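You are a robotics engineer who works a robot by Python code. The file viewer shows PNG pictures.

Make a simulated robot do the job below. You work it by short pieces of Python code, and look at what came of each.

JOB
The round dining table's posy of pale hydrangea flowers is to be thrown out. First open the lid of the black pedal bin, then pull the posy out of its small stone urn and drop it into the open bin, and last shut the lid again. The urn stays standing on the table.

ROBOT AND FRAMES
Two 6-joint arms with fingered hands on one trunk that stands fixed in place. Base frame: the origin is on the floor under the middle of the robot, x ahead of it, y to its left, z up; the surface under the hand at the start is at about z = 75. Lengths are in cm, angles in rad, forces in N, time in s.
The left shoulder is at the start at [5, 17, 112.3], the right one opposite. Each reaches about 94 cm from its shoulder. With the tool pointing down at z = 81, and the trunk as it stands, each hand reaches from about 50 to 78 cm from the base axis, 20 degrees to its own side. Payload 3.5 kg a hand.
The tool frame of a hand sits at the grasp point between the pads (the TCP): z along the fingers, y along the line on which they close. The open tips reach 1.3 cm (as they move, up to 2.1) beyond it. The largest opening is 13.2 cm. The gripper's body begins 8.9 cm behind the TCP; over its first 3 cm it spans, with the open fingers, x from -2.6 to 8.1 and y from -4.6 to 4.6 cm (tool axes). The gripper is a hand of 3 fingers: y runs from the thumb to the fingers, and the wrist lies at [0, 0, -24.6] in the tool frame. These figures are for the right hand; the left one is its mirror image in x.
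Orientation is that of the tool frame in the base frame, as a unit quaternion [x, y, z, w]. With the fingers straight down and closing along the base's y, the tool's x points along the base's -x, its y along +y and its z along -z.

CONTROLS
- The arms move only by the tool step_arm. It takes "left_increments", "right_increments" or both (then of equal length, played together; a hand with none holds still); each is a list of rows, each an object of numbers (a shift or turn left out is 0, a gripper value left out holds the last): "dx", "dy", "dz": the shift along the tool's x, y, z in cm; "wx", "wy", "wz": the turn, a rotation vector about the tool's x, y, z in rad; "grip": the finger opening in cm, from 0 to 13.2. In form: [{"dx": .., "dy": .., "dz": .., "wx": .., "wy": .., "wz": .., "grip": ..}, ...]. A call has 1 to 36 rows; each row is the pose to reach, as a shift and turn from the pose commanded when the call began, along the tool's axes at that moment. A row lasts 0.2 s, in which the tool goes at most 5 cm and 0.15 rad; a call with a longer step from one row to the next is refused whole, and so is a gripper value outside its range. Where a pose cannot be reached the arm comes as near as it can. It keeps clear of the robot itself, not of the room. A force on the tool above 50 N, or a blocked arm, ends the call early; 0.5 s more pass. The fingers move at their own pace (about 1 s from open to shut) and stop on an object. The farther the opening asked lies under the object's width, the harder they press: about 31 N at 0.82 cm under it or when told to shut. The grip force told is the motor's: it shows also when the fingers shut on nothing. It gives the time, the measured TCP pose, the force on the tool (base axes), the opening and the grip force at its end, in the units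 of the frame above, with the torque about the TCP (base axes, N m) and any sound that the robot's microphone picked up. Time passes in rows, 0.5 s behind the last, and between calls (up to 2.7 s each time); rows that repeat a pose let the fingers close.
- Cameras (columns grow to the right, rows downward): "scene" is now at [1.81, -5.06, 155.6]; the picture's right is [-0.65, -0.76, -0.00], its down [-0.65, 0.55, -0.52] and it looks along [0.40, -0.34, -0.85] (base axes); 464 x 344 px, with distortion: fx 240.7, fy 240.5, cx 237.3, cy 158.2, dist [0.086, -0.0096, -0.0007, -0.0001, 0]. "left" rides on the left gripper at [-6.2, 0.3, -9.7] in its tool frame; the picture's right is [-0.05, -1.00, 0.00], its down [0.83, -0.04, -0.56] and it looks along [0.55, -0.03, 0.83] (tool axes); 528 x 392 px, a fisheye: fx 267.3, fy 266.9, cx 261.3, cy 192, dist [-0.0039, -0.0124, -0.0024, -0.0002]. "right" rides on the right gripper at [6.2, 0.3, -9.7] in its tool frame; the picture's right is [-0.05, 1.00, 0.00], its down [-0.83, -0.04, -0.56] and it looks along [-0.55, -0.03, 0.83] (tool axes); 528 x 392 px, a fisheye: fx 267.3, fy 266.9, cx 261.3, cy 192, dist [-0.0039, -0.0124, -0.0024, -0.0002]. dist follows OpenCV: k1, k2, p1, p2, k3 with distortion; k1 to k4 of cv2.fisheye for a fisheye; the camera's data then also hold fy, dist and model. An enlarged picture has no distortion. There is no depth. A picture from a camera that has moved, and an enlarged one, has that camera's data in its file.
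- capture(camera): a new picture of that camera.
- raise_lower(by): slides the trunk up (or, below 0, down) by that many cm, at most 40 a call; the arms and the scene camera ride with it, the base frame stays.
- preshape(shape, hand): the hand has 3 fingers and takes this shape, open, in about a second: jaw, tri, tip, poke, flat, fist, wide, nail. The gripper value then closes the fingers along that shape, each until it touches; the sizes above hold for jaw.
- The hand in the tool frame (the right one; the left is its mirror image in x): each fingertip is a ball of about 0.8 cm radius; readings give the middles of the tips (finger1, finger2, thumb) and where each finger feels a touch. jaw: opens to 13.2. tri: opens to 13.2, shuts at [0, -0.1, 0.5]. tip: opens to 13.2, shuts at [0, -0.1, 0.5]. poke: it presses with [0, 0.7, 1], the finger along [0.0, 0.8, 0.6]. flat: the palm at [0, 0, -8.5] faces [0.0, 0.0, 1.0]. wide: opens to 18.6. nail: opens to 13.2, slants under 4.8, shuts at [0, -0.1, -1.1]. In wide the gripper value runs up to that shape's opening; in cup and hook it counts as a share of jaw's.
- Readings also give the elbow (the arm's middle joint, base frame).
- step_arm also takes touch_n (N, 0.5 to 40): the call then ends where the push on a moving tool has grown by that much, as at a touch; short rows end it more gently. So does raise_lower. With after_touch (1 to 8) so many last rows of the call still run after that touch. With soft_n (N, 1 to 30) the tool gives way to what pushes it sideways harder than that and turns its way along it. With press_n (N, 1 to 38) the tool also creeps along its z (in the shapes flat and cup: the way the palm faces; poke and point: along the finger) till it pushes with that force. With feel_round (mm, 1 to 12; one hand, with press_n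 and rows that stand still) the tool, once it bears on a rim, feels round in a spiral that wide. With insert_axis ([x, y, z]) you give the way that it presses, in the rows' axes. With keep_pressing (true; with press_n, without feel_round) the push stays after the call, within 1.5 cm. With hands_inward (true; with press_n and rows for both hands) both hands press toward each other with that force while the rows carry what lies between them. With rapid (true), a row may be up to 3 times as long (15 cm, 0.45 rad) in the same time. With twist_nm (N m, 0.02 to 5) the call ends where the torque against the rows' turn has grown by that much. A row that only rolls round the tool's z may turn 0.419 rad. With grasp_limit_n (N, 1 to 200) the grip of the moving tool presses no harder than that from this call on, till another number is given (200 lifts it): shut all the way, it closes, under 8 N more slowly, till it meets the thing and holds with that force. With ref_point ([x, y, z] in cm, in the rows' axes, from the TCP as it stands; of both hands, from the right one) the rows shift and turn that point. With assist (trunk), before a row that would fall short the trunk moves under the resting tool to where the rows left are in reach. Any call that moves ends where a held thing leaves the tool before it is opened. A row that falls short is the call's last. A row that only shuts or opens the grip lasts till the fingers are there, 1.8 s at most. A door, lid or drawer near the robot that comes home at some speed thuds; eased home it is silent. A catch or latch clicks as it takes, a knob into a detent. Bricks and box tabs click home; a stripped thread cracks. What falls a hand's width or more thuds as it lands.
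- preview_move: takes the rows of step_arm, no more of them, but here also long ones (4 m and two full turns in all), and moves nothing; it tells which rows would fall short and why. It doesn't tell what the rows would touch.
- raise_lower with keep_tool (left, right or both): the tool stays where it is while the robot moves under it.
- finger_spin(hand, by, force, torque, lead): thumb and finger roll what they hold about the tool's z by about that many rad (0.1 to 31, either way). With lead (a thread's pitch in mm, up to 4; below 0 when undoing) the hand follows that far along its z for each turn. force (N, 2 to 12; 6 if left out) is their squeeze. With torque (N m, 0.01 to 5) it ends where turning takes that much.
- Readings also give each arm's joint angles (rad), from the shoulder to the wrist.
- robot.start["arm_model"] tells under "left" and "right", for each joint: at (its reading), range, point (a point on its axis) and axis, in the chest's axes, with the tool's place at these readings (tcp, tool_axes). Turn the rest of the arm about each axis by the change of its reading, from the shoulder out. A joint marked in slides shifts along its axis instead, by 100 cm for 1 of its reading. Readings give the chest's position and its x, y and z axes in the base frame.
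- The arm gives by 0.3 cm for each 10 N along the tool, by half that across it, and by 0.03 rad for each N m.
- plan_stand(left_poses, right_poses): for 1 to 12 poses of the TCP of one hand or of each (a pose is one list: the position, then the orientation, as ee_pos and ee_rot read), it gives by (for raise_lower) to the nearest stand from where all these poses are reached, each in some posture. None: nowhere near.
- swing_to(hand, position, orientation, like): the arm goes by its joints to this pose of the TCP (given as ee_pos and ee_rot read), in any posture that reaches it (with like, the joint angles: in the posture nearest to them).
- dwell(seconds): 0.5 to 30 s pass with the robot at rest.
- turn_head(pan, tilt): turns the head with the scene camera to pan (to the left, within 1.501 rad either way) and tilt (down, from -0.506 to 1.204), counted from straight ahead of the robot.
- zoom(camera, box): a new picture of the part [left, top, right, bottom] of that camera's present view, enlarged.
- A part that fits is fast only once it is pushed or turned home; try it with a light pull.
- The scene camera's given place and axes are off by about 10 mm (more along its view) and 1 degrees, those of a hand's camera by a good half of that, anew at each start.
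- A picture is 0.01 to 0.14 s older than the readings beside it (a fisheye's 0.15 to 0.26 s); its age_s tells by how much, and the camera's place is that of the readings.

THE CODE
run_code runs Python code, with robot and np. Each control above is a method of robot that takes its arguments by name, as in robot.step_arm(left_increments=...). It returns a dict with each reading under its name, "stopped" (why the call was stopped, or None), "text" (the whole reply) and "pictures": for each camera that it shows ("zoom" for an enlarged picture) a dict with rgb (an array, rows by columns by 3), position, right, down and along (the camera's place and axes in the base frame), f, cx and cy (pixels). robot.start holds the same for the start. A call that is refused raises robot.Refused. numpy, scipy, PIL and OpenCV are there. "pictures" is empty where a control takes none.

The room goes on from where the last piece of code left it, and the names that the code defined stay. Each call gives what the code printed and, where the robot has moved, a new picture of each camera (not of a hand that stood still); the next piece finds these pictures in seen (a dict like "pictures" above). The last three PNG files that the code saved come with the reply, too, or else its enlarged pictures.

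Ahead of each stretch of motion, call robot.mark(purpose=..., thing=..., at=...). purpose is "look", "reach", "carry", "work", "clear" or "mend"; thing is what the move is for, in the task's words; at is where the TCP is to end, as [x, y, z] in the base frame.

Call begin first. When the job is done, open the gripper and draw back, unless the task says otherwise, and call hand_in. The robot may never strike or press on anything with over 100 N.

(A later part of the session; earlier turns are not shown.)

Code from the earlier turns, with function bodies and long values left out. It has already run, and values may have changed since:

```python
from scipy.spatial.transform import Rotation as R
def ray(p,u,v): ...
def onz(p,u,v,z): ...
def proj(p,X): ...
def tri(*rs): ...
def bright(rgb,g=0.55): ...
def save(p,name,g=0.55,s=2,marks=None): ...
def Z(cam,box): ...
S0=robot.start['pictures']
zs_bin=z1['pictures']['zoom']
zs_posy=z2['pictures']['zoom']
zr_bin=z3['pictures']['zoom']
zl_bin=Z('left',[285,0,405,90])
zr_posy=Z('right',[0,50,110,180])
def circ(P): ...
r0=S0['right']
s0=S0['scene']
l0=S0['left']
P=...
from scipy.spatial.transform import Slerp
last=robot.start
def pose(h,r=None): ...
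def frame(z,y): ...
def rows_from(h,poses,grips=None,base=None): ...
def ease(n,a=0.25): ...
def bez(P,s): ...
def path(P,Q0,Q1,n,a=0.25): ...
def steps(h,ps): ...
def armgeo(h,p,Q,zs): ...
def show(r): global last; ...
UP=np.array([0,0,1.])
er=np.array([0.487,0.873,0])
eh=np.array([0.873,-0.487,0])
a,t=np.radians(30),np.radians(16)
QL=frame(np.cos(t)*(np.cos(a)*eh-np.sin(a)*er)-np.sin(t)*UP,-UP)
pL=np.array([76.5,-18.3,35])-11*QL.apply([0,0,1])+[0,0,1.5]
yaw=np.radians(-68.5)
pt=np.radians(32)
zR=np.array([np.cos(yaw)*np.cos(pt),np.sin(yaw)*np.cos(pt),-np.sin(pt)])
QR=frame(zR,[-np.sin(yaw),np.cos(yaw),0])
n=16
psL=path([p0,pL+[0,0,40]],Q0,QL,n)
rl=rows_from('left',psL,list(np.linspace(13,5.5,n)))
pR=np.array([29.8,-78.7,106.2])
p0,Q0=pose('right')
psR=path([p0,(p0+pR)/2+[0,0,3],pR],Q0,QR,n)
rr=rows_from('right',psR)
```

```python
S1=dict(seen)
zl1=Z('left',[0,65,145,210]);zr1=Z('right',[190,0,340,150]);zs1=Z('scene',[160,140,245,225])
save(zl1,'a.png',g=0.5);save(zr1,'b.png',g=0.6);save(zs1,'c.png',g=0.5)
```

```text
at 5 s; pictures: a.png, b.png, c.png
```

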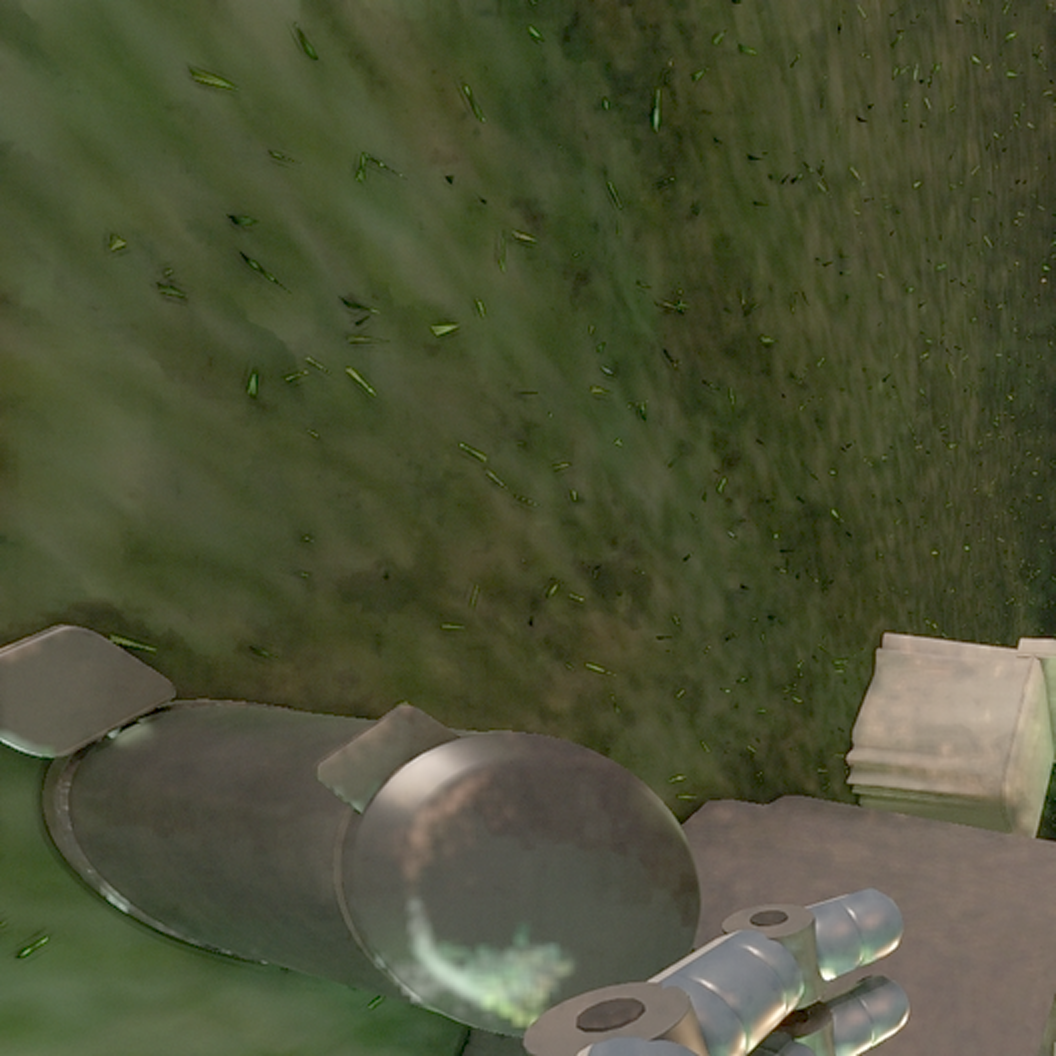

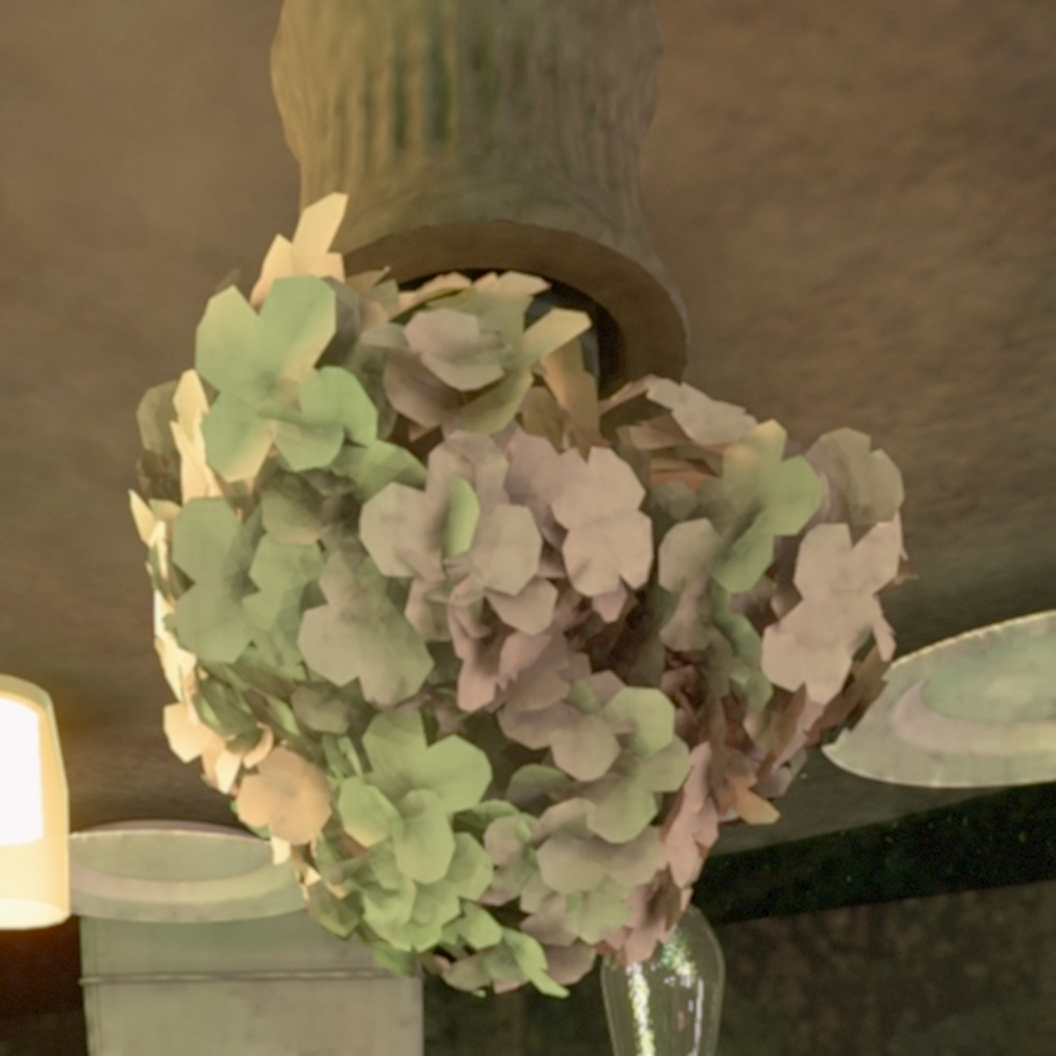

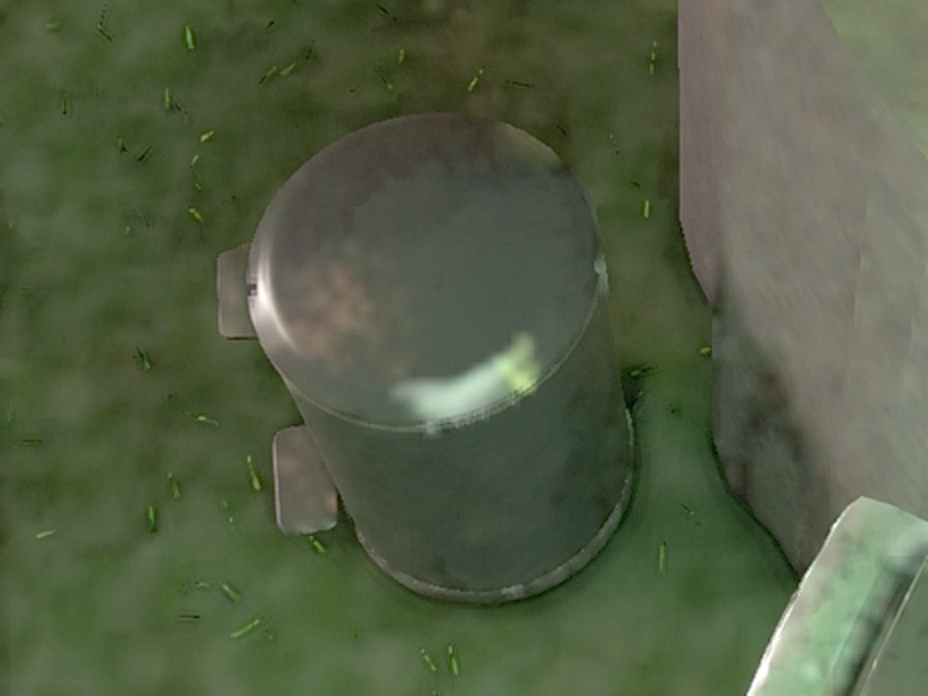

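```python
from scipy.optimize import least_squares
print(tri(ray(zl1,317/2,772/2),ray(zl_bin,226/2,200/2),ray(zr_bin,347,343)),tri(ray(zl1,405/2,702/2),ray(zl_bin,335/2,10/2),ray(zr_bin,300,403)))
def corr(p,e):
    q=dict(p);M=np.c_[p['right'],p['down'],p['along']];M2=M@R.from_rotvec(e[:3]).as_matrix()
    q['position']=np.array(p['position'])+M@e[3:];q['right'],q['down'],q['along']=M2.T;return q
h2=lambda L:[(u/2,v/2) for u,v in L]
# bin: cx,cy,r,h,yaw,tab out,tab half,tab z,base r, pedal out, pedal half, pedal z
obs=[ # cam, picture, kind, pixels
 ('scene',zs_bin,'rim',h2([(300,345),(350,386),(430,403),(520,383),(580,333),(611,250),(595,175),(540,125),(460,107),(380,125),(310,180)])),
 ('left',zl_bin,'rim',h2([(232,400),(246,520),(301,625),(400,692),(480,700),(600,668),(800,420),(836,250),(810,90),(755,5),(435,5),(300,170)])),
 ('left',zl1,'rim',h2([(343,870),(356,930),(400,985),(365,805),(410,760),(500,731),(600,755),(680,825),(700,900)])),
 ('right',zr_bin,'rim',[(150,160),(210,147),(280,163),(330,210),(346,270),(330,335),(280,392),(220,422),(150,427),(90,408)]),
 ('scene',zs_bin,'base',h2([(385,515),(430,556),(500,572),(570,553),(620,508),(645,440)])),
 ('left',zl_bin,'base',h2([(122,460),(135,550),(175,622),(240,665),(128,395)])),
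 ('left',zl1,'base',h2([(41,800),(55,850),(100,900),(180,941)])),
 ('scene',zs_bin,'tabA',h2([(252,321)])),('scene',zs_bin,'tabB',h2([(248,240)])),
 ('left',zl_bin,'tabA',h2([(222,203)])),('left',zl_bin,'tabB',h2([(333,6)])),
 ('left',zl1,'tabA',h2([(313,773)])),('left',zl1,'tabB',h2([(405,700)])),
 ('right',zr_bin,'tabA',[(350,344)]),('right',zr_bin,'tabB',[(300,406)]),
 ('scene',zs_bin,'pedA',h2([(307,508)])),('scene',zs_bin,'pedB',h2([(301,405)])),
 ('left',zl_bin,'pedA',h2([(62,306)])),('left',zl_bin,'pedB',h2([(170,116)])),('left',zl1,'pedB',h2([(68,619)])),
]
pts=[[('scene',zs_posy,315/2,253/2),('right',zr1,835/2,600/2),('right',zr_posy,283/2,977/2)],
     [('scene',zs_posy,475/2,393/2),('right',zr1,272/2,385/2),('right',zr_posy,95/2,660/2)],
     [('scene',zs_posy,503/2,245/2),('right',zr1,410/2,808/2)],
     [('scene',zs_posy,397/2,320/2),('right',zr1,600/2,520/2),('right',zr_posy,200/2,842/2)],
     [('scene',zs_posy,488/2,313/2),('right',zr1,363/2,630/2)]]
CI={'scene':0,'left':1,'right':2}
def unpack(x): return x[:12],x[12:30].reshape(3,6)
def resid(x):
    b,E=unpack(x);cx,cy,r,h,yw,to,th,tz,br,po,ph,pz=b;c=np.array([cx,cy,0]);e1=np.array([np.cos(yw),np.sin(yw),0]);e2=np.array([e1[1],-e1[0],0]);out=[]
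    for cam,p,k,px in obs:
        q=corr(p,E[CI[cam]])
        for u,v in px:
            o,d=ray(q,u,v)
            if k in('rim','base'):
                z=h if k=='rim' else 0.5;ph_=np.linspace(0,2*np.pi,1441);rr_=r if k=='rim' else br
                C=c+np.c_[rr_*np.cos(ph_),rr_*np.sin(ph_),0*ph_+z]-o;dist=np.linalg.norm(C,axis=1);ang=np.linalg.norm(np.cross(C,d),axis=1)/dist
                X=o+d*(z-o[2])/d[2];sg=np.sign(np.linalg.norm((X-c)[:2])-rr_);i=ang.argmin()
                T=np.array([-np.sin(ph_[i]),np.cos(ph_[i]),0]);nn=np.cross(T,d);nn/=np.linalg.norm(nn)
                out.append(sg*abs(C[i]@nn)/dist[i]/0.003)
            else:
                X={'tabA':c+to*e1-th*e2+tz*UP,'tabB':c+to*e1+th*e2+tz*UP,'pedA':c+po*e1-ph*e2+pz*UP,'pedB':c+po*e1+ph*e2+pz*UP}[k]
                out+=list(np.cross((X-o)/np.linalg.norm(X-o),d)/0.002)
    for L in pts:
        rs=[ray(corr(p,E[CI[cam]]),u,v) for cam,p,u,v in L];X,_=tri(*rs)
        for o,d in rs: out+=list(np.cross((X-o)/np.linalg.norm(X-o),d)/0.004)
    for i,s in enumerate((1,0.6,0.6)): out+=list(E[i,:3]/(0.012*s))+list(E[i,3:]/(0.7*s))
    out+=[(tz-h)/0.5,(pz-3)/1.5]
    return np.array(out)
x0=np.r_[71,-31,12.5,35,1.06,15,3.2,35,12.7,17,4,3,np.zeros(18)]
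sol=least_squares(resid,x0,loss='soft_l1',diff_step=None,x_scale=np.r_[np.ones(4),.05,np.ones(7),([.01]*3+[1]*3)*3])
b,E=unpack(sol.x);print(b,np.degrees(E[:,:3]),E[:,3:],np.sqrt(np.mean(sol.fun**2)),sep='\n')
print(np.sqrt(np.diag(np.linalg.inv(sol.jac.T@sol.jac)))[:12])
for L in pts: print(tri(*[ray(corr(p,E[CI[cam]]),u,v) for cam,p,u,v in L]))
```

```text
(array([ 75.35, -16.4 ,  36.05]), [0.41, 0.74, 0.44]) (array([ 80.99, -19.46,  36.2 ]), [0.5, 0.89, 0.53])
[ 70.33 -30.25  12.57  35.14   1.04  14.52   3.38  35.34  12.65  17.46
   4.78   3.58]
[[ 0.99 -0.93  1.04]
 [-0.27 -0.18 -0.2 ]
 [ 0.18 -0.2  -0.53]]
[[-0.16 -0.4  -0.61]
 [-0.52  0.12  0.51]
 [-0.14  0.04 -0.04]]
0.45090868329823824
[0.38 0.38 0.09 0.53 0.01 0.14 0.07 0.56 0.26 0.2  0.13 0.89]
(array([ 40.94, -90.04,  94.69]), [0.21, 0.13, 0.14])
(array([ 30.07, -88.29,  93.51]), [0.03, 0.04, 0.05])
(array([ 33.01, -91.64,  98.51]), [0.06, 0.06])
(array([ 35.54, -89.02,  94.35]), [0.13, 0.1, 0.04])
(array([ 31.86, -90.32,  96.05]), [0.0, 0.0])
at 5 s; pictures: none, as the robot has not moved
```

```python
robot.mark(purpose='reach',thing="the pedal bin's lid",at=[71.1,-9.0,41.4])
show(robot.raise_lower(by=-38,keep_tool='right'))
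```

```text
t: 11.0
left_ee_pos: [71.22, -9.14, 41.52]
left_ee_rot: [-0.212, 0.771, -0.579, 0.158]
left_ft_force: [0.3, 0.6, -0.4]
left_torque: [0.01, 0.0, -0.01]
left_gripper_width: 5.44
left_grip_force: 0.0
left_shape: jaw
left_fingertips: [[-1.15, 3.5, 0.49], [1.16, 3.51, 0.51], [0.06, -3.64, 0.38]]
left_joint angles: [-0.106, 1.126, 0.0, 0.182, 1.566, -0.878, 1.223]
left_elbow: [49.95, 12.48, 52.8]
right_ee_pos: [29.7, -78.58, 106.45]
right_ee_rot: [0.493, 0.722, -0.273, 0.401]
right_ft_force: [-0.2, 0.2, -0.1]
right_torque: [0.0, 0.01, -0.04]
right_gripper_width: 13.2
right_grip_force: 0.2
right_shape: jaw
right_fingertips: [[1.16, 7.36, 0.42], [-1.19, 7.36, 0.52], [-0.04, -7.51, 0.41]]
right_joint angles: [1.185, 2.353, 0.0, 0.22, -0.009, -1.339, -1.562]
right_elbow: [19.32, -52.47, 112.7]
trunk travel left (down, up): [-22.8, 48.2]
chest position: [-0.07, -0.04, 74.32]
chest axes: [[1.0, 0.0, 0.0001], [0.0, 1.0, 0.0006], [-0.0001, -0.0006, 1.0]]
head pan, tilt: [-0.707, 1.019]
at 11 s; pictures: scene, left
```

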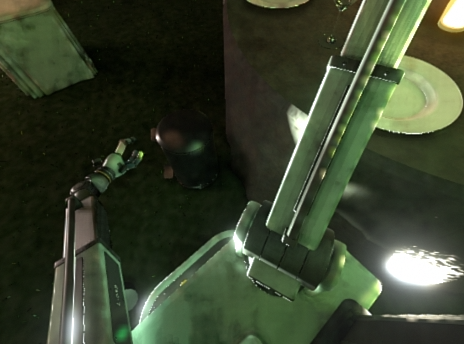

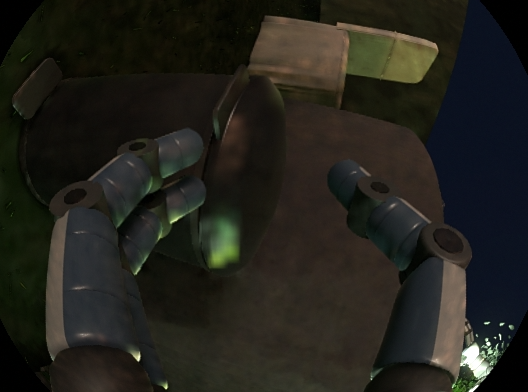

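```python
S2=dict(seen)
zl2=Z('left',[180,50,300,170]);zl2b=Z('left',[150,50,380,280]);zs2=Z('scene',[110,95,230,195])
def binmarks(b):
    cx,cy,r,h,yw,to,th,tz,br,po,ph,pz=b;c=np.array([cx,cy,0]);e1=np.array([np.cos(yw),np.sin(yw),0]);e2=np.array([e1[1],-e1[0],0]);t=np.linspace(0,6.283,60)
    return [(c+np.c_[r*np.cos(t),r*np.sin(t),0*t+h],(255,0,0)),([c+to*e1+s*th*e2+tz*UP for s in np.linspace(-1,1,5)],(255,255,0))]
save(corr(zl2,E[1]),'a.png',g=0.5,marks=binmarks(b));save(corr(zl2b,E[1]),'b.png',g=0.5,marks=binmarks(b));save(corr(zs2,E[0]),'c.png',g=0.5,marks=binmarks(b))
```

```text
at 11 s; pictures: a.png, b.png, c.png
```

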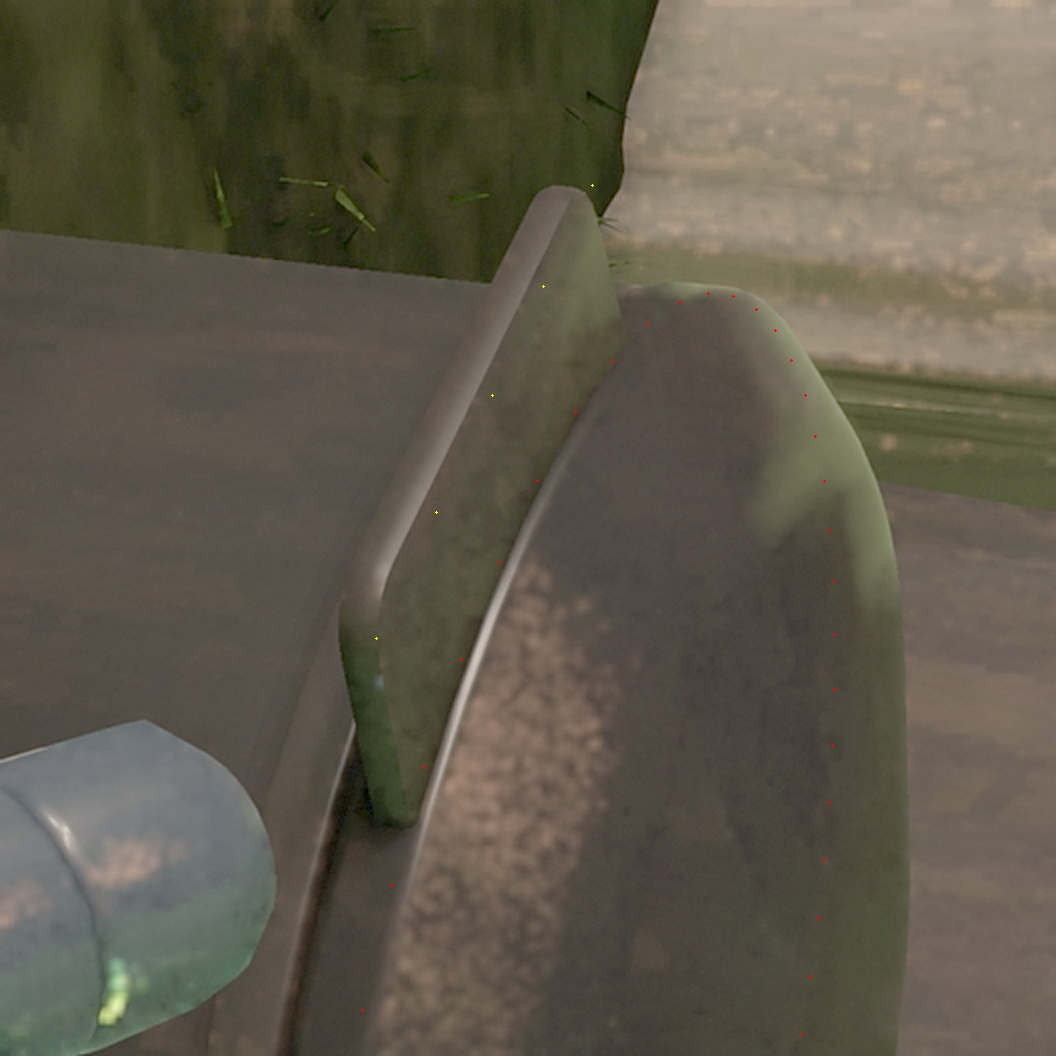

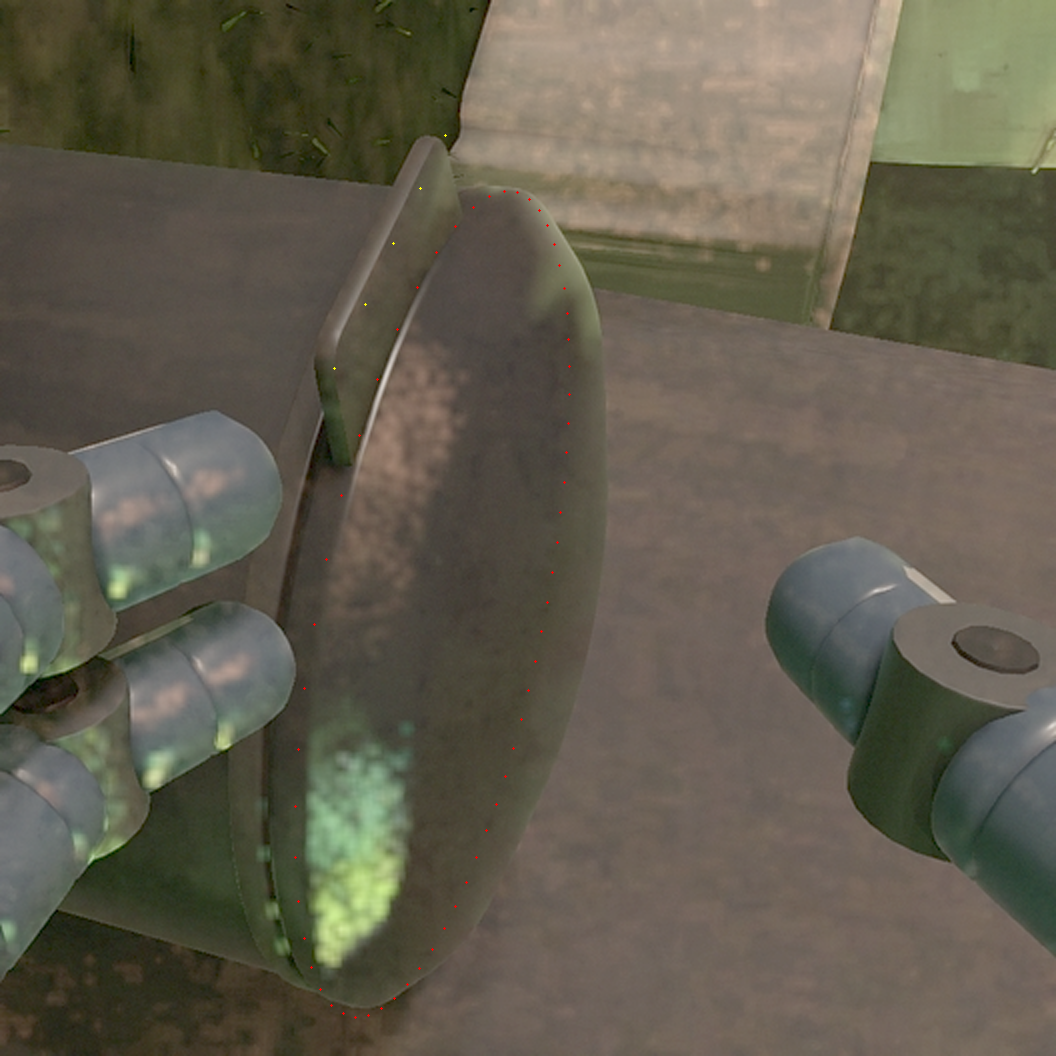

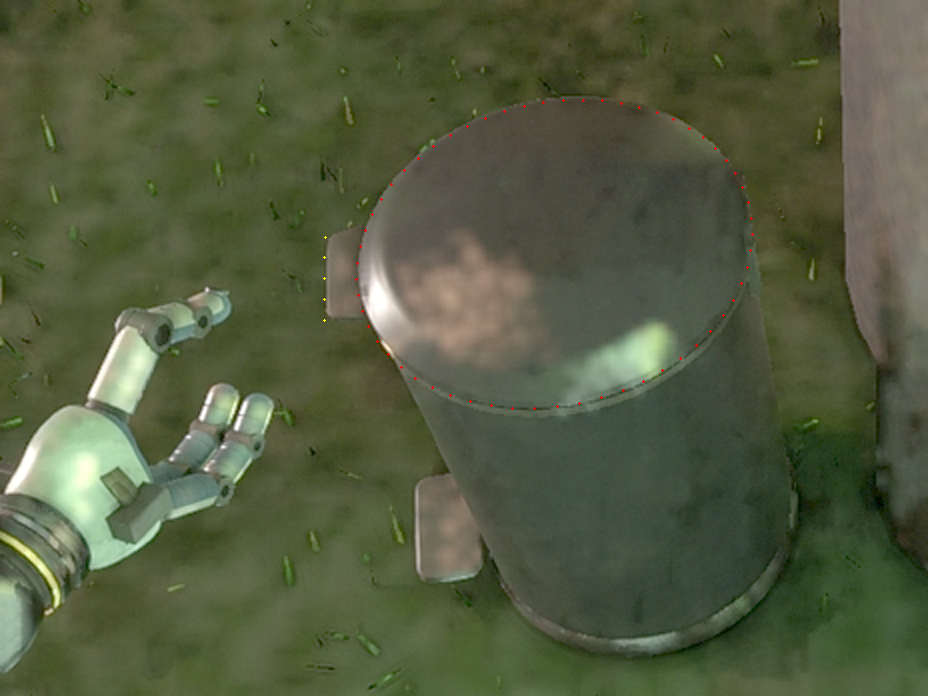

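```python
obs+=[('left',zl2,'tabA',h2([(377,585)]))]*2+[('left',zl2,'tabB',h2([(582,178)]))]*2+[
 ('scene',zs2,'tabA',h2([(327,317)])),('scene',zs2,'tabB',h2([(327,234)])),('scene',zs2,'pedA',h2([(417,584)])),('scene',zs2,'pedB',h2([(414,477)])),
 ('scene',zs2,'rim',h2([(360,290),(385,345),(450,394),(540,408),(640,380),(720,320),(753,230),(725,155),(660,111),(570,97),(470,122),(392,183)])),
 ('scene',zs2,'base',h2([(505,588),(560,638),(640,657),(720,635),(780,575),(798,515)])),
 ('left',zl2b,'rim',h2([(490,185),(370,1007),(350,490),(318,650),(305,850)]))]
sol=least_squares(resid,sol.x,loss='soft_l1',x_scale=np.r_[np.ones(4),.05,np.ones(7),([.01]*3+[1]*3)*3])
b,E=unpack(sol.x);print(b,b[4],np.degrees(E[:,:3]),E[:,3:],np.sqrt(np.mean(sol.fun**2)),sep='\n')
print(np.sqrt(np.diag(np.linalg.inv(sol.jac.T@sol.jac)))[:12])
p,Q=pose('left');tips=p+Q.apply(np.array(last['left_fingertips']))
print(proj(corr(zl2b,E[1]),tips)*2,proj(zl2b,tips)*2,proj(corr(zs2,E[0]),tips)*2)
C=np.array([b[0],b[1],0]);er=np.array([np.cos(b[4]),np.sin(b[4]),0]);eh=np.array([er[1],-er[0],0])
loc=lambda X:np.array([(X-C)@er,(X-C)@eh,X[2]])
q=corr(zl2,E[1])
def onrad(q,u,v,rad):
    o,d=ray(q,u,v);return o+d*(rad-(o-C)@er)/(d@er)
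print('tab bottom edge',loc(onrad(q,350/2,575/2,b[5])),'top',loc(onrad(q,390/2,570/2,b[5])))
def oncyl(q,u,v,r):
    o,d=ray(q,u,v);a_=d[:2]@d[:2];b_=2*d[:2]@(o-C)[:2];c_=(o-C)[:2]@(o-C)[:2]-r*r;return o+d*(-b_-np.sqrt(b_*b_-4*a_*c_))/(2*a_)
q=corr(zl2b,E[1])
for uv in [(348,500),(300,500),(262,500)]: print(loc(oncyl(q,uv[0]/2,uv[1]/2,b[2])))
```

```text
[ 70.37 -30.71  12.57  35.21   1.03  14.48   3.23  35.12  12.47  17.45
   4.79   3.74]
1.0282796847937858
[[ 1.19 -0.76  1.11]
 [ 0.04  0.09  0.05]
 [ 0.21 -0.51 -0.44]]
[[-0.33 -0.22 -0.3 ]
 [-0.63  0.45  0.85]
 [-0.11  0.09  0.05]]
0.5537537773111376
[0.39 0.27 0.07 0.31 0.01 0.11 0.05 0.3  0.14 0.15 0.12 0.52]
[[229.76 450.05]
 [249.38 641.76]
 [897.98 590.32]] [[194.52 506.56]
 [216.53 679.3 ]
 [818.1  633.61]] [[208.9  397.29]
 [243.81 407.08]
 [198.49 305.46]]
tab bottom edge [14.48 -3.11 34.78] top [14.48 -2.98 35.14]
[11.66 -4.7  35.25]
[11.6  -4.86 34.23]
[11.54 -4.99 33.41]
at 11 s; pictures: none, as the robot has not moved
```

```python
known=[('left',zl2b,(220/2,495/2),tips[0],0.006),('left',zl2b,(238/2,668/2),tips[1],0.006),('left',zl2b,(830/2,615/2),tips[2],0.006),
       ('scene',zs2,(222/2,397/2),tips[0],0.002),('scene',zs2,(258/2,408/2),tips[1],0.002),('scene',zs2,(215/2,303/2),tips[2],0.002)]
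def resid2(x):
    out=list(resid(x));E=unpack(x)[1]
    for cam,p,uv,X,s in known:
        o,d=ray(corr(p,E[CI[cam]]),*uv);out+=list(np.cross((X-o)/np.linalg.norm(X-o),d)/s)
    return np.array(out)
sol=least_squares(resid2,sol.x,loss='soft_l1',x_scale=np.r_[np.ones(4),.05,np.ones(7),([.01]*3+[1]*3)*3])
b,E=unpack(sol.x);print(b,b[4],np.degrees(E[:,:3]),E[:,3:],np.sqrt(np.mean(sol.fun**2)),sep='\n')
print(np.sqrt(np.diag(np.linalg.inv(sol.jac.T@sol.jac)))[:12]);print(sol.fun[-18:])
print(proj(corr(zl2b,E[1]),tips)*2,proj(corr(zs2,E[0]),tips)*2)
C=np.array([b[0],b[1],0]);er=np.array([np.cos(b[4]),np.sin(b[4]),0]);eh=np.array([er[1],-er[0],0])
q=corr(zl2,E[1])
print('tab bottom edge',loc(onrad(q,350/2,575/2,b[5])),'top',loc(onrad(q,390/2,570/2,b[5])))
q=corr(zl2b,E[1])
for uv in [(348,500),(300,500),(262,500)]: print(loc(oncyl(q,uv[0]/2,uv[1]/2,b[2])))
print('hinge end',[loc(x) for x in [tri(ray(corr(zl_bin,E[1]),657/2,630/2),ray(corr(zs_bin,E[0]),615/2,285/2))[0],onz(corr(zl_bin,E[1]),657/2,630/2,34.5),onz(corr(zl_bin,E[1]),779/2,477/2,34.5)]])
zs2h=Z('scene',[185,105,235,150]);save(corr(zs2h,E[0]),'a.png',g=0.45)
save(corr(zl2b,E[1]),'b.png',g=0.5,marks=binmarks(b)+[(tips,(0,255,255))])
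```

```text
[ 70.64 -30.26  12.54  35.42   1.03  14.47   3.18  35.32  12.54  17.46
   4.75   3.77]
1.0274021923323766
[[ 1.21 -0.65  1.19]
 [-0.03 -0.2  -0.12]
 [ 0.07 -0.38 -0.39]]
[[-1.06 -0.12 -0.84]
 [-0.38  0.09  0.6 ]
 [ 0.02  0.2  -0.12]]
0.7417174465901462
[0.11 0.17 0.05 0.09 0.01 0.09 0.04 0.08 0.11 0.15 0.13 0.42]
[-0.5   0.46 -0.88  0.14 -0.23  0.42  6.38  0.28  0.18 -0.19  0.   -0.16
 -0.21  0.46 -0.21 -0.87 -0.23 -0.81]
[[217.74 487.95]
 [238.36 671.14]
 [872.46 624.07]] [[221.26 397.43]
 [256.12 407.13]
 [211.67 305.98]]
tab bottom edge [14.47 -3.07 34.99] top [14.47 -2.93 35.35]
[11.66 -4.62 35.45]
[11.59 -4.78 34.44]
[11.54 -4.91 33.62]
hinge end [array([-12.55,  -3.4 ,  32.98]), array([-12.64,  -3.08,  34.5 ]), array([-12.59,   3.83,  34.5 ])]
at 11 s; pictures: a.png, b.png
```

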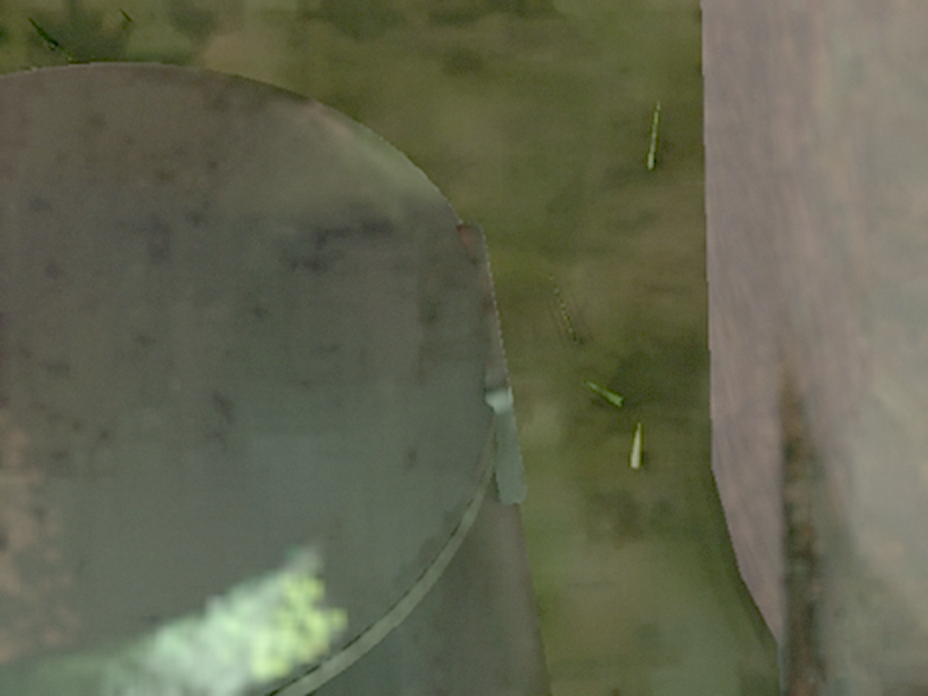

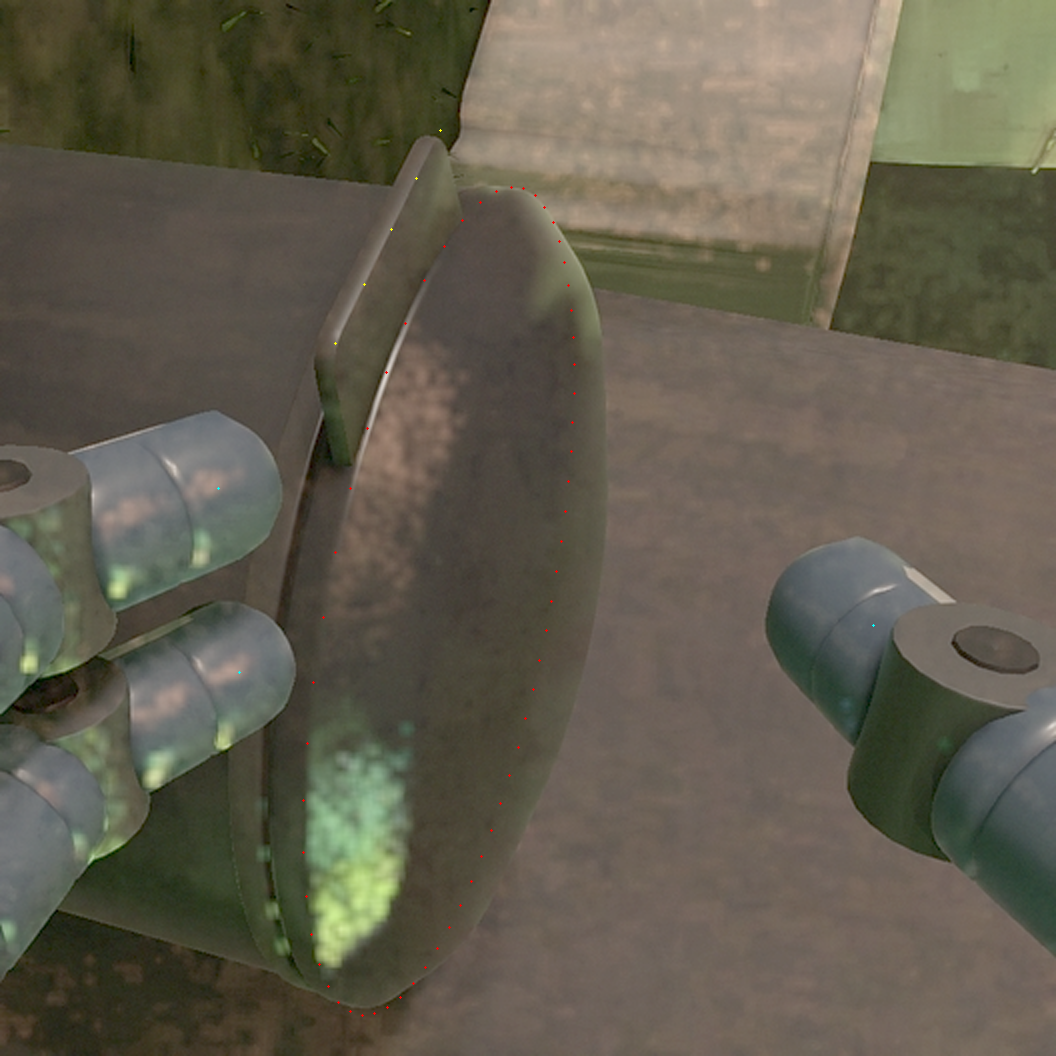

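```python
r0c=corr(r0,E[2]);s0c=corr(s0,E[0])
for zt in (74,75,76):
    P1=[onz(r0c,u/2,v/2,zt) for u,v in [(703,5),(692,110),(665,210),(625,305),(560,410),(480,497),(400,553),(310,586)]]
    P2=[onz(s0c,u/2,v/2,zt) for u,v in [(555,45),(500,85),(468,140),(462,210),(490,280),(660,445),(730,487),(850,520),(925,527)]]
    print(zt,circ(P1),circ(P2))
print(np.array([loc(x) for x in [onz(r0c,u/2,v/2,75) for u,v in [(665,210),(625,305),(560,410),(480,497)]]]))
print('cloth at floor',np.array([loc(onz(corr(zs_bin,E[0]),u/2,v/2,1)) for u,v in [(718,290),(718,410),(735,460),(805,560)]]))
print('cloth at floor',np.array([loc(onz(corr(zl_bin,E[1]),u/2,v/2,1)) for u,v in [(840,288),(1025,190),(497,705),(470,780),(420,915)]]))
TC=np.array([24.0,-115.6]);print(loc(np.r_[TC,0]))
HR,HZ=-12.6,34.5
def lidframe(th):
    return np.cos(th)*er+np.sin(th)*UP, -np.sin(th)*er+np.cos(th)*UP
def lidpose(thd,ad,td,g,rho=26.1,tau=-1.6,nn=-0.3,lean=-0.2,roll=True):
    th,a,t=np.radians([thd,ad,td]);r_,n_=lidframe(th)
    Q=frame(np.cos(t)*(np.cos(a)*eh-np.sin(a)*r_)-np.sin(t)*n_,-n_)
    f=np.array([1.18,g/2+0.8,0.5]);tb=np.array([0,-g/2-0.9,0.4])
    if roll:
        from scipy.optimize import brentq
        k=brentq(lambda k:(Q*R.from_rotvec([0,0,k])).apply(tb-f)@r_-lean,-1.0,1.0)
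        Q=Q*R.from_rotvec([0,0,k*roll])
    F=C+HR*er+HZ*UP+rho*r_+tau*eh+nn*n_
    return F-Q.apply(f),Q
def lidloc(X,thd):
    r_,n_=lidframe(np.radians(thd));d=X-(C+HR*er+HZ*UP);return np.array([d@r_,d@eh,d@n_])
g=2.4
def sched(thd):
    s=np.clip(thd/95,0,1.1);return 30+12*min(1,s*1.5),16-34*s
for thd in (0,15,30,45,60,75,90,100,108):
    p,Q=lidpose(thd,*sched(thd),g,lean=0.1)
    T=p+Q.apply([[1.18,g/2+.8,.5],[-1.18,g/2+.8,.5],[0,-g/2-.9,.4],[0,-5.5,-6]])
    print(thd,p,armgeo('left',p,Q,74.3),[lidloc(x,thd).round(1).tolist() for x in T[1:3]],(np.linalg.norm(T[2:,:2]-TC,axis=1)-75))
```

```text
74 (array([  23.44, -119.26]), 78.45) (array([  23.42, -118.8 ]), 77.68)
75 (array([  23.7 , -117.71]), 76.56) (array([  23.17, -117.41]), 76.74)
76 (array([  23.96, -116.15]), 74.68) (array([  22.91, -116.02]), 75.79)
[[-25.06 -14.6   75.  ]
 [-23.32  -5.92  75.  ]
 [-22.61   6.19  75.  ]
 [-24.2   20.46  75.  ]]
cloth at floor [[-21.27  11.11   1.  ]
 [-19.24  -1.01   1.  ]
 [-19.93  -6.07   1.  ]
 [-24.31 -16.29   1.  ]]
cloth at floor [[-20.16  21.91   1.  ]
 [-25.3   30.52   1.  ]
 [-19.22  -4.11   1.  ]
 [-20.97  -8.19   1.  ]
 [-24.26 -16.09   1.  ]]
[-97.16   4.2    0.  ]
0 [ 77.14 -17.51  36.37] {'w': array([65.7,  3.2, 43.2]), 'L': np.float64(69.6), 'pitch': -27, 'yaw': -13, 'bend': 46, 'tab': np.float64(51.5)} [[28.1, -0.4, -0.1], [26.2, -0.3, 3.8]] [35.86 38.43]
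15 [ 76.27 -18.62  43.3 ] {'w': array([64.8,  1.7, 51.1]), 'L': np.float64(66.0), 'pitch': -21, 'yaw': -14, 'bend': 44, 'tab': np.float64(49.8)} [[28.0, -0.3, 0.0], [26.2, -0.7, 3.9]] [33.98 35.72]
30 [ 74.47 -21.22  49.62] {'w': array([63.3, -1.3, 58.7]), 'L': np.float64(63.0), 'pitch': -14, 'yaw': -17, 'bend': 42, 'tab': np.float64(46.4)} [[28.0, -0.2, 0.2], [26.2, -1.2, 3.9]] [30.42 31.45]
45 [ 71.86 -25.11  54.88] {'w': array([61. , -5.9, 65.7]), 'L': np.float64(61.1), 'pitch': -8, 'yaw': -22, 'bend': 41, 'tab': np.float64(41.4)} [[27.9, -0.2, 0.3], [26.2, -1.7, 4.0]] [25.46 25.95]
60 [ 68.62 -30.    58.75] {'w': array([ 58.1, -11.8,  71.6]), 'L': np.float64(60.5), 'pitch': -3, 'yaw': -28, 'bend': 41, 'tab': np.float64(34.8)} [[27.8, -0.2, 0.5], [26.2, -2.2, 3.9]] [19.48 19.59]
75 [ 64.96 -35.53  60.95] {'w': array([ 54.1, -18.8,  75.4]), 'L': np.float64(60.8), 'pitch': 1, 'yaw': -36, 'bend': 42, 'tab': np.float64(26.9)} [[27.8, -0.3, 0.7], [26.2, -2.7, 3.8]] [12.93 12.77]
90 [ 61.14 -41.33  61.39] {'w': array([ 49.7, -26.4,  77.2]), 'L': np.float64(62.3), 'pitch': 3, 'yaw': -44, 'bend': 43, 'tab': np.float64(18.4)} [[27.8, -0.5, 0.8], [26.2, -3.2, 3.7]] [6.25 6.02]
100 [ 58.63 -45.15  60.68] {'w': array([ 46.8, -31.5,  77.4]), 'L': np.float64(64.1), 'pitch': 3, 'yaw': -49, 'bend': 46, 'tab': np.float64(12.6)} [[27.9, -0.6, 0.9], [26.2, -3.5, 3.5]] [1.94 1.75]
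108 [ 56.73 -48.15  59.55] {'w': array([ 44.1, -36.1,  76.9]), 'L': np.float64(66.0), 'pitch': 2, 'yaw': -54, 'bend': 48, 'tab': np.float64(7.5)} [[27.9, -0.6, 0.9], [26.2, -3.6, 3.5]] [-1.4  -1.71]
at 11 s; pictures: none, as the robot has not moved
```

```python
def sched(thd):
    s=np.clip(thd/95,0,1.15);return 26+14*min(1,s*1.5),18-40*s
g=2.4
pe,Qe=lidpose(-1.8,*sched(0),g,lean=0.1)
print(pe,armgeo('left',pe,Qe,74.3))
zd=Qe.apply([0,0,1]);zd[2]=0;zd/=np.linalg.norm(zd)
p0,Q0=pose('left');n=9
ps=path([p0,pe-5.5*zd,pe],Q0,Qe,n,a=0.35);gs=np.interp(np.arange(n),[0,n-3],[5.0,g])
for (p,Q),gg in zip(ps,gs): print(loc(p+Q.apply([1.18,gg/2+.8,.5])),loc(p+Q.apply([0,-gg/2-.9,.4])))
rl=rows_from('left',ps,gs);pv=robot.preview_move(left_increments=rl)['text'];print(pv,steps('left',ps))
if pv.startswith('every row is in reach'):
    robot.mark(purpose='reach',thing="the pedal bin's lid",at=[round(float(x),1) for x in pe])
    show(robot.step_arm(left_increments=rl))
    zl3=Z('left',[170,100,370,300]);save(zl3,'a.png',g=0.5)
    zs3=Z('scene',[125,110,195,165]);save(zs3,'b.png',g=0.5)
```

```text
[ 77.17 -17.48  35.53] {'w': array([64.6,  2.4, 42.8]), 'L': np.float64(69.0), 'pitch': -27, 'yaw': -14, 'bend': 42, 'tab': np.float64(50.3)}
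[ 17.5  -11.24  38.03] [17.7  -9.11 44.49]
[ 17.27 -10.58  37.47] [17.49 -8.57 43.52]
[16.82 -9.34 36.34] [17.04 -7.46 41.99]
[16.24 -7.82 35.19] [16.45 -6.06 40.43]
[15.56 -6.16 34.27] [15.77 -4.52 39.1 ]
[14.77 -4.36 33.66] [15.   -2.85 38.08]
[14.   -2.7  33.46] [14.26 -1.3  37.49]
[13.58 -1.81 33.38] [13.81 -0.41 37.41]
[13.48 -1.6  33.38] [13.7  -0.21 37.41]
every row is in reach
left fingertips at the last pose, as now bent (base frame): [[78.1, -16.2, 32.2], [76.0, -17.5, 32.0], [77.6, -18.8, 38.9]] (np.float64(2.07), 0.014)
t: 13.4
left_ee_pos: [77.24, -17.48, 35.79]
left_ee_rot: [-0.19, 0.78, -0.565, 0.19]
left_ft_force: [0.1, 0.8, -0.2]
left_torque: [0.0, 0.01, 0.02]
left_gripper_width: 2.48
left_grip_force: 0.0
left_shape: jaw
left_fingertips: [[-1.18, 1.95, 0.58], [1.2, 2.01, 0.53], [0.06, -2.12, 0.43]]
left_joint angles: [-0.239, 1.096, 0.0, 0.269, 1.656, -0.728, 1.098]
left_elbow: [55.73, 4.58, 47.61]
right_ee_pos: [29.7, -78.6, 106.41]
right_ee_rot: [0.493, 0.722, -0.273, 0.401]
right_ft_force: [-0.3, -1.1, 0.0]
right_torque: [0.0, 0.0, 0.0]
right_gripper_width: 13.2
right_grip_force: 0.0
right_shape: jaw
right_fingertips: [[1.16, 7.36, 0.42], [-1.19, 7.36, 0.52], [-0.04, -7.51, 0.41]]
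right_joint angles: [1.187, 2.353, 0.0, 0.22, -0.007, -1.339, -1.562]
right_elbow: [19.54, -52.17, 112.63]
left joints allow a turn about the tool's z of: [4.014, -1.92]
trunk travel left (down, up): [-22.8, 48.2]
chest position: [-0.06, -0.04, 74.32]
chest axes: [[1.0, 0.0, 0.0001], [0.0, 1.0, 0.0007], [-0.0001, -0.0007, 1.0]]
head pan, tilt: [-0.707, 1.019]
at 13 s; pictures: scene, left, a.png, b.png
```

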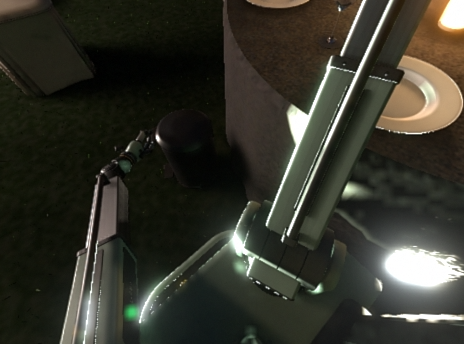

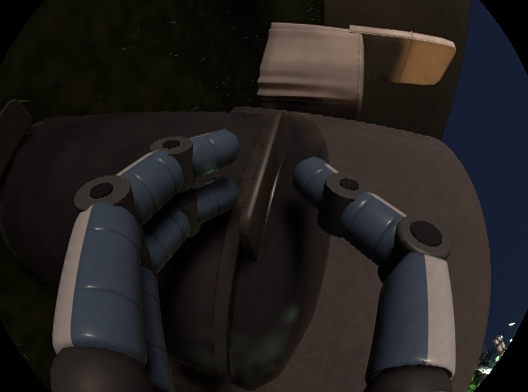

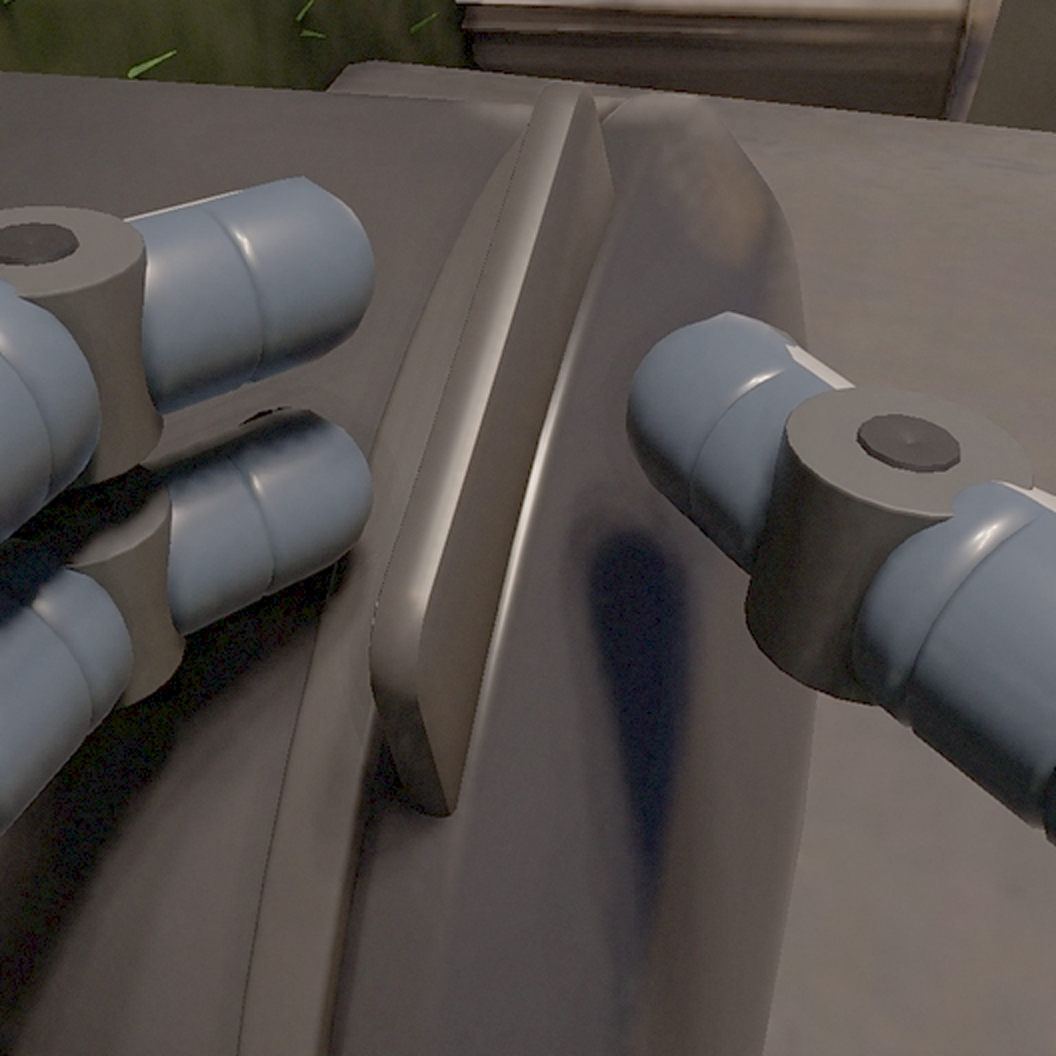

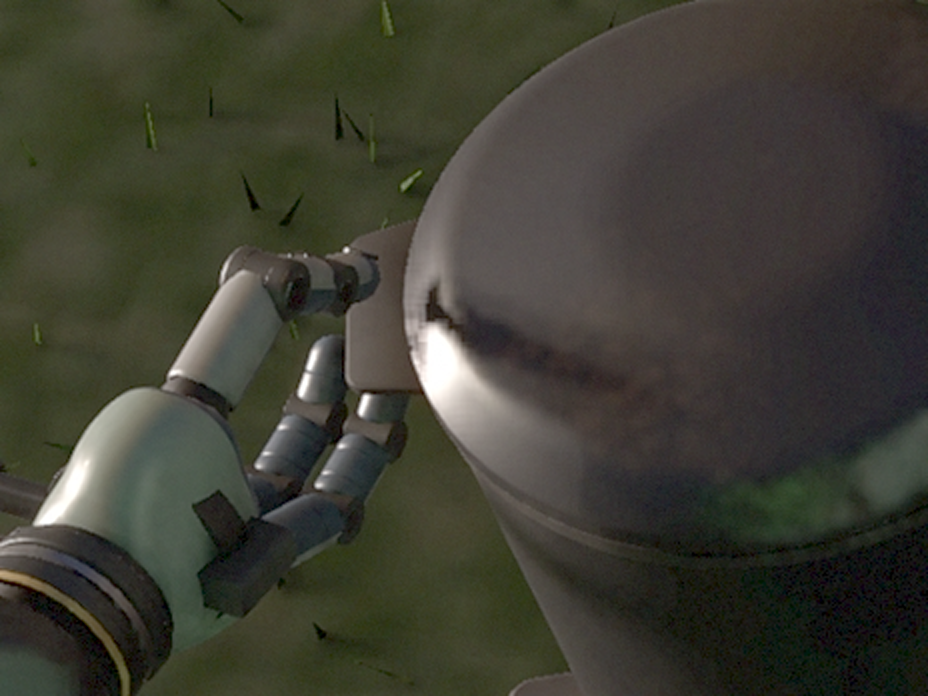

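```python
n=16
ths=-1.3+(70+1.3)*ease(n,0.3)
ps=[lidpose(th,*sched(max(th,0)),g,lean=0.1) for th in ths]
rl=rows_from('left',ps);pv=robot.preview_move(left_increments=rl)['text'];print(pv,steps('left',ps))
if pv.startswith('every row is in reach'):
    robot.mark(purpose='work',thing="open the pedal bin's lid",at=[round(float(x),1) for x in ps[-1][0]])
    show(robot.step_arm(left_increments=rl))
    print(ps[-1][0])
    zl4=Z('left',[170,100,370,300]);save(zl4,'a.png',g=0.5)
    zs4=Z('scene',[135,70,265,195]);save(zs4,'b.png',g=0.5)
```

```text
every row is in reach
left fingertips at the last pose, as now bent (base frame): [[68.3, -33.4, 60.7], [67.4, -32.4, 58.6], [64.5, -35.2, 60.1]] (np.float64(2.97), 0.128)
t: 17.1
left_ee_pos: [66.05, -33.71, 60.23]
left_ee_rot: [0.383, 0.786, -0.265, 0.406]
left_ft_force: [0.4, 0.3, 0.7]
left_torque: [0.01, 0.02, 0.01]
left_gripper_width: 2.35
left_grip_force: 0.1
left_shape: jaw
left_fingertips: [[-1.17, 2.04, 0.53], [1.2, 2.01, 0.53], [0.06, -2.12, 0.43]]
left_touch: [[-1.4, 1.32, 0.8], -, -]
left_joint angles: [-0.578, 1.552, 0.0, 0.18, 0.625, -0.688, 0.934]
left_elbow: [46.86, -10.22, 73.49]
right_ee_pos: [29.68, -78.62, 106.4]
right_ee_rot: [0.493, 0.722, -0.273, 0.401]
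right_ft_force: [-0.5, 0.6, 0.0]
right_torque: [0.03, -0.01, 0.0]
right_gripper_width: 13.2
right_grip_force: 0.1
right_shape: jaw
right_fingertips: [[1.16, 7.36, 0.42], [-1.19, 7.36, 0.52], [-0.04, -7.51, 0.41]]
right_joint angles: [1.185, 2.353, 0.0, 0.22, -0.007, -1.339, -1.562]
right_elbow: [19.54, -52.17, 112.63]
left joints allow a turn about the tool's z of: [3.84, -2.094]
trunk travel left (down, up): [-22.8, 48.2]
chest position: [-0.07, -0.06, 74.32]
chest axes: [[1.0, -0.0001, 0.0001], [0.0001, 1.0, 0.0009], [-0.0001, -0.0009, 1.0]]
head pan, tilt: [-0.707, 1.019]
[ 66.11 -33.55  60.4 ]
at 17 s; pictures: scene, left, a.png, b.png
```

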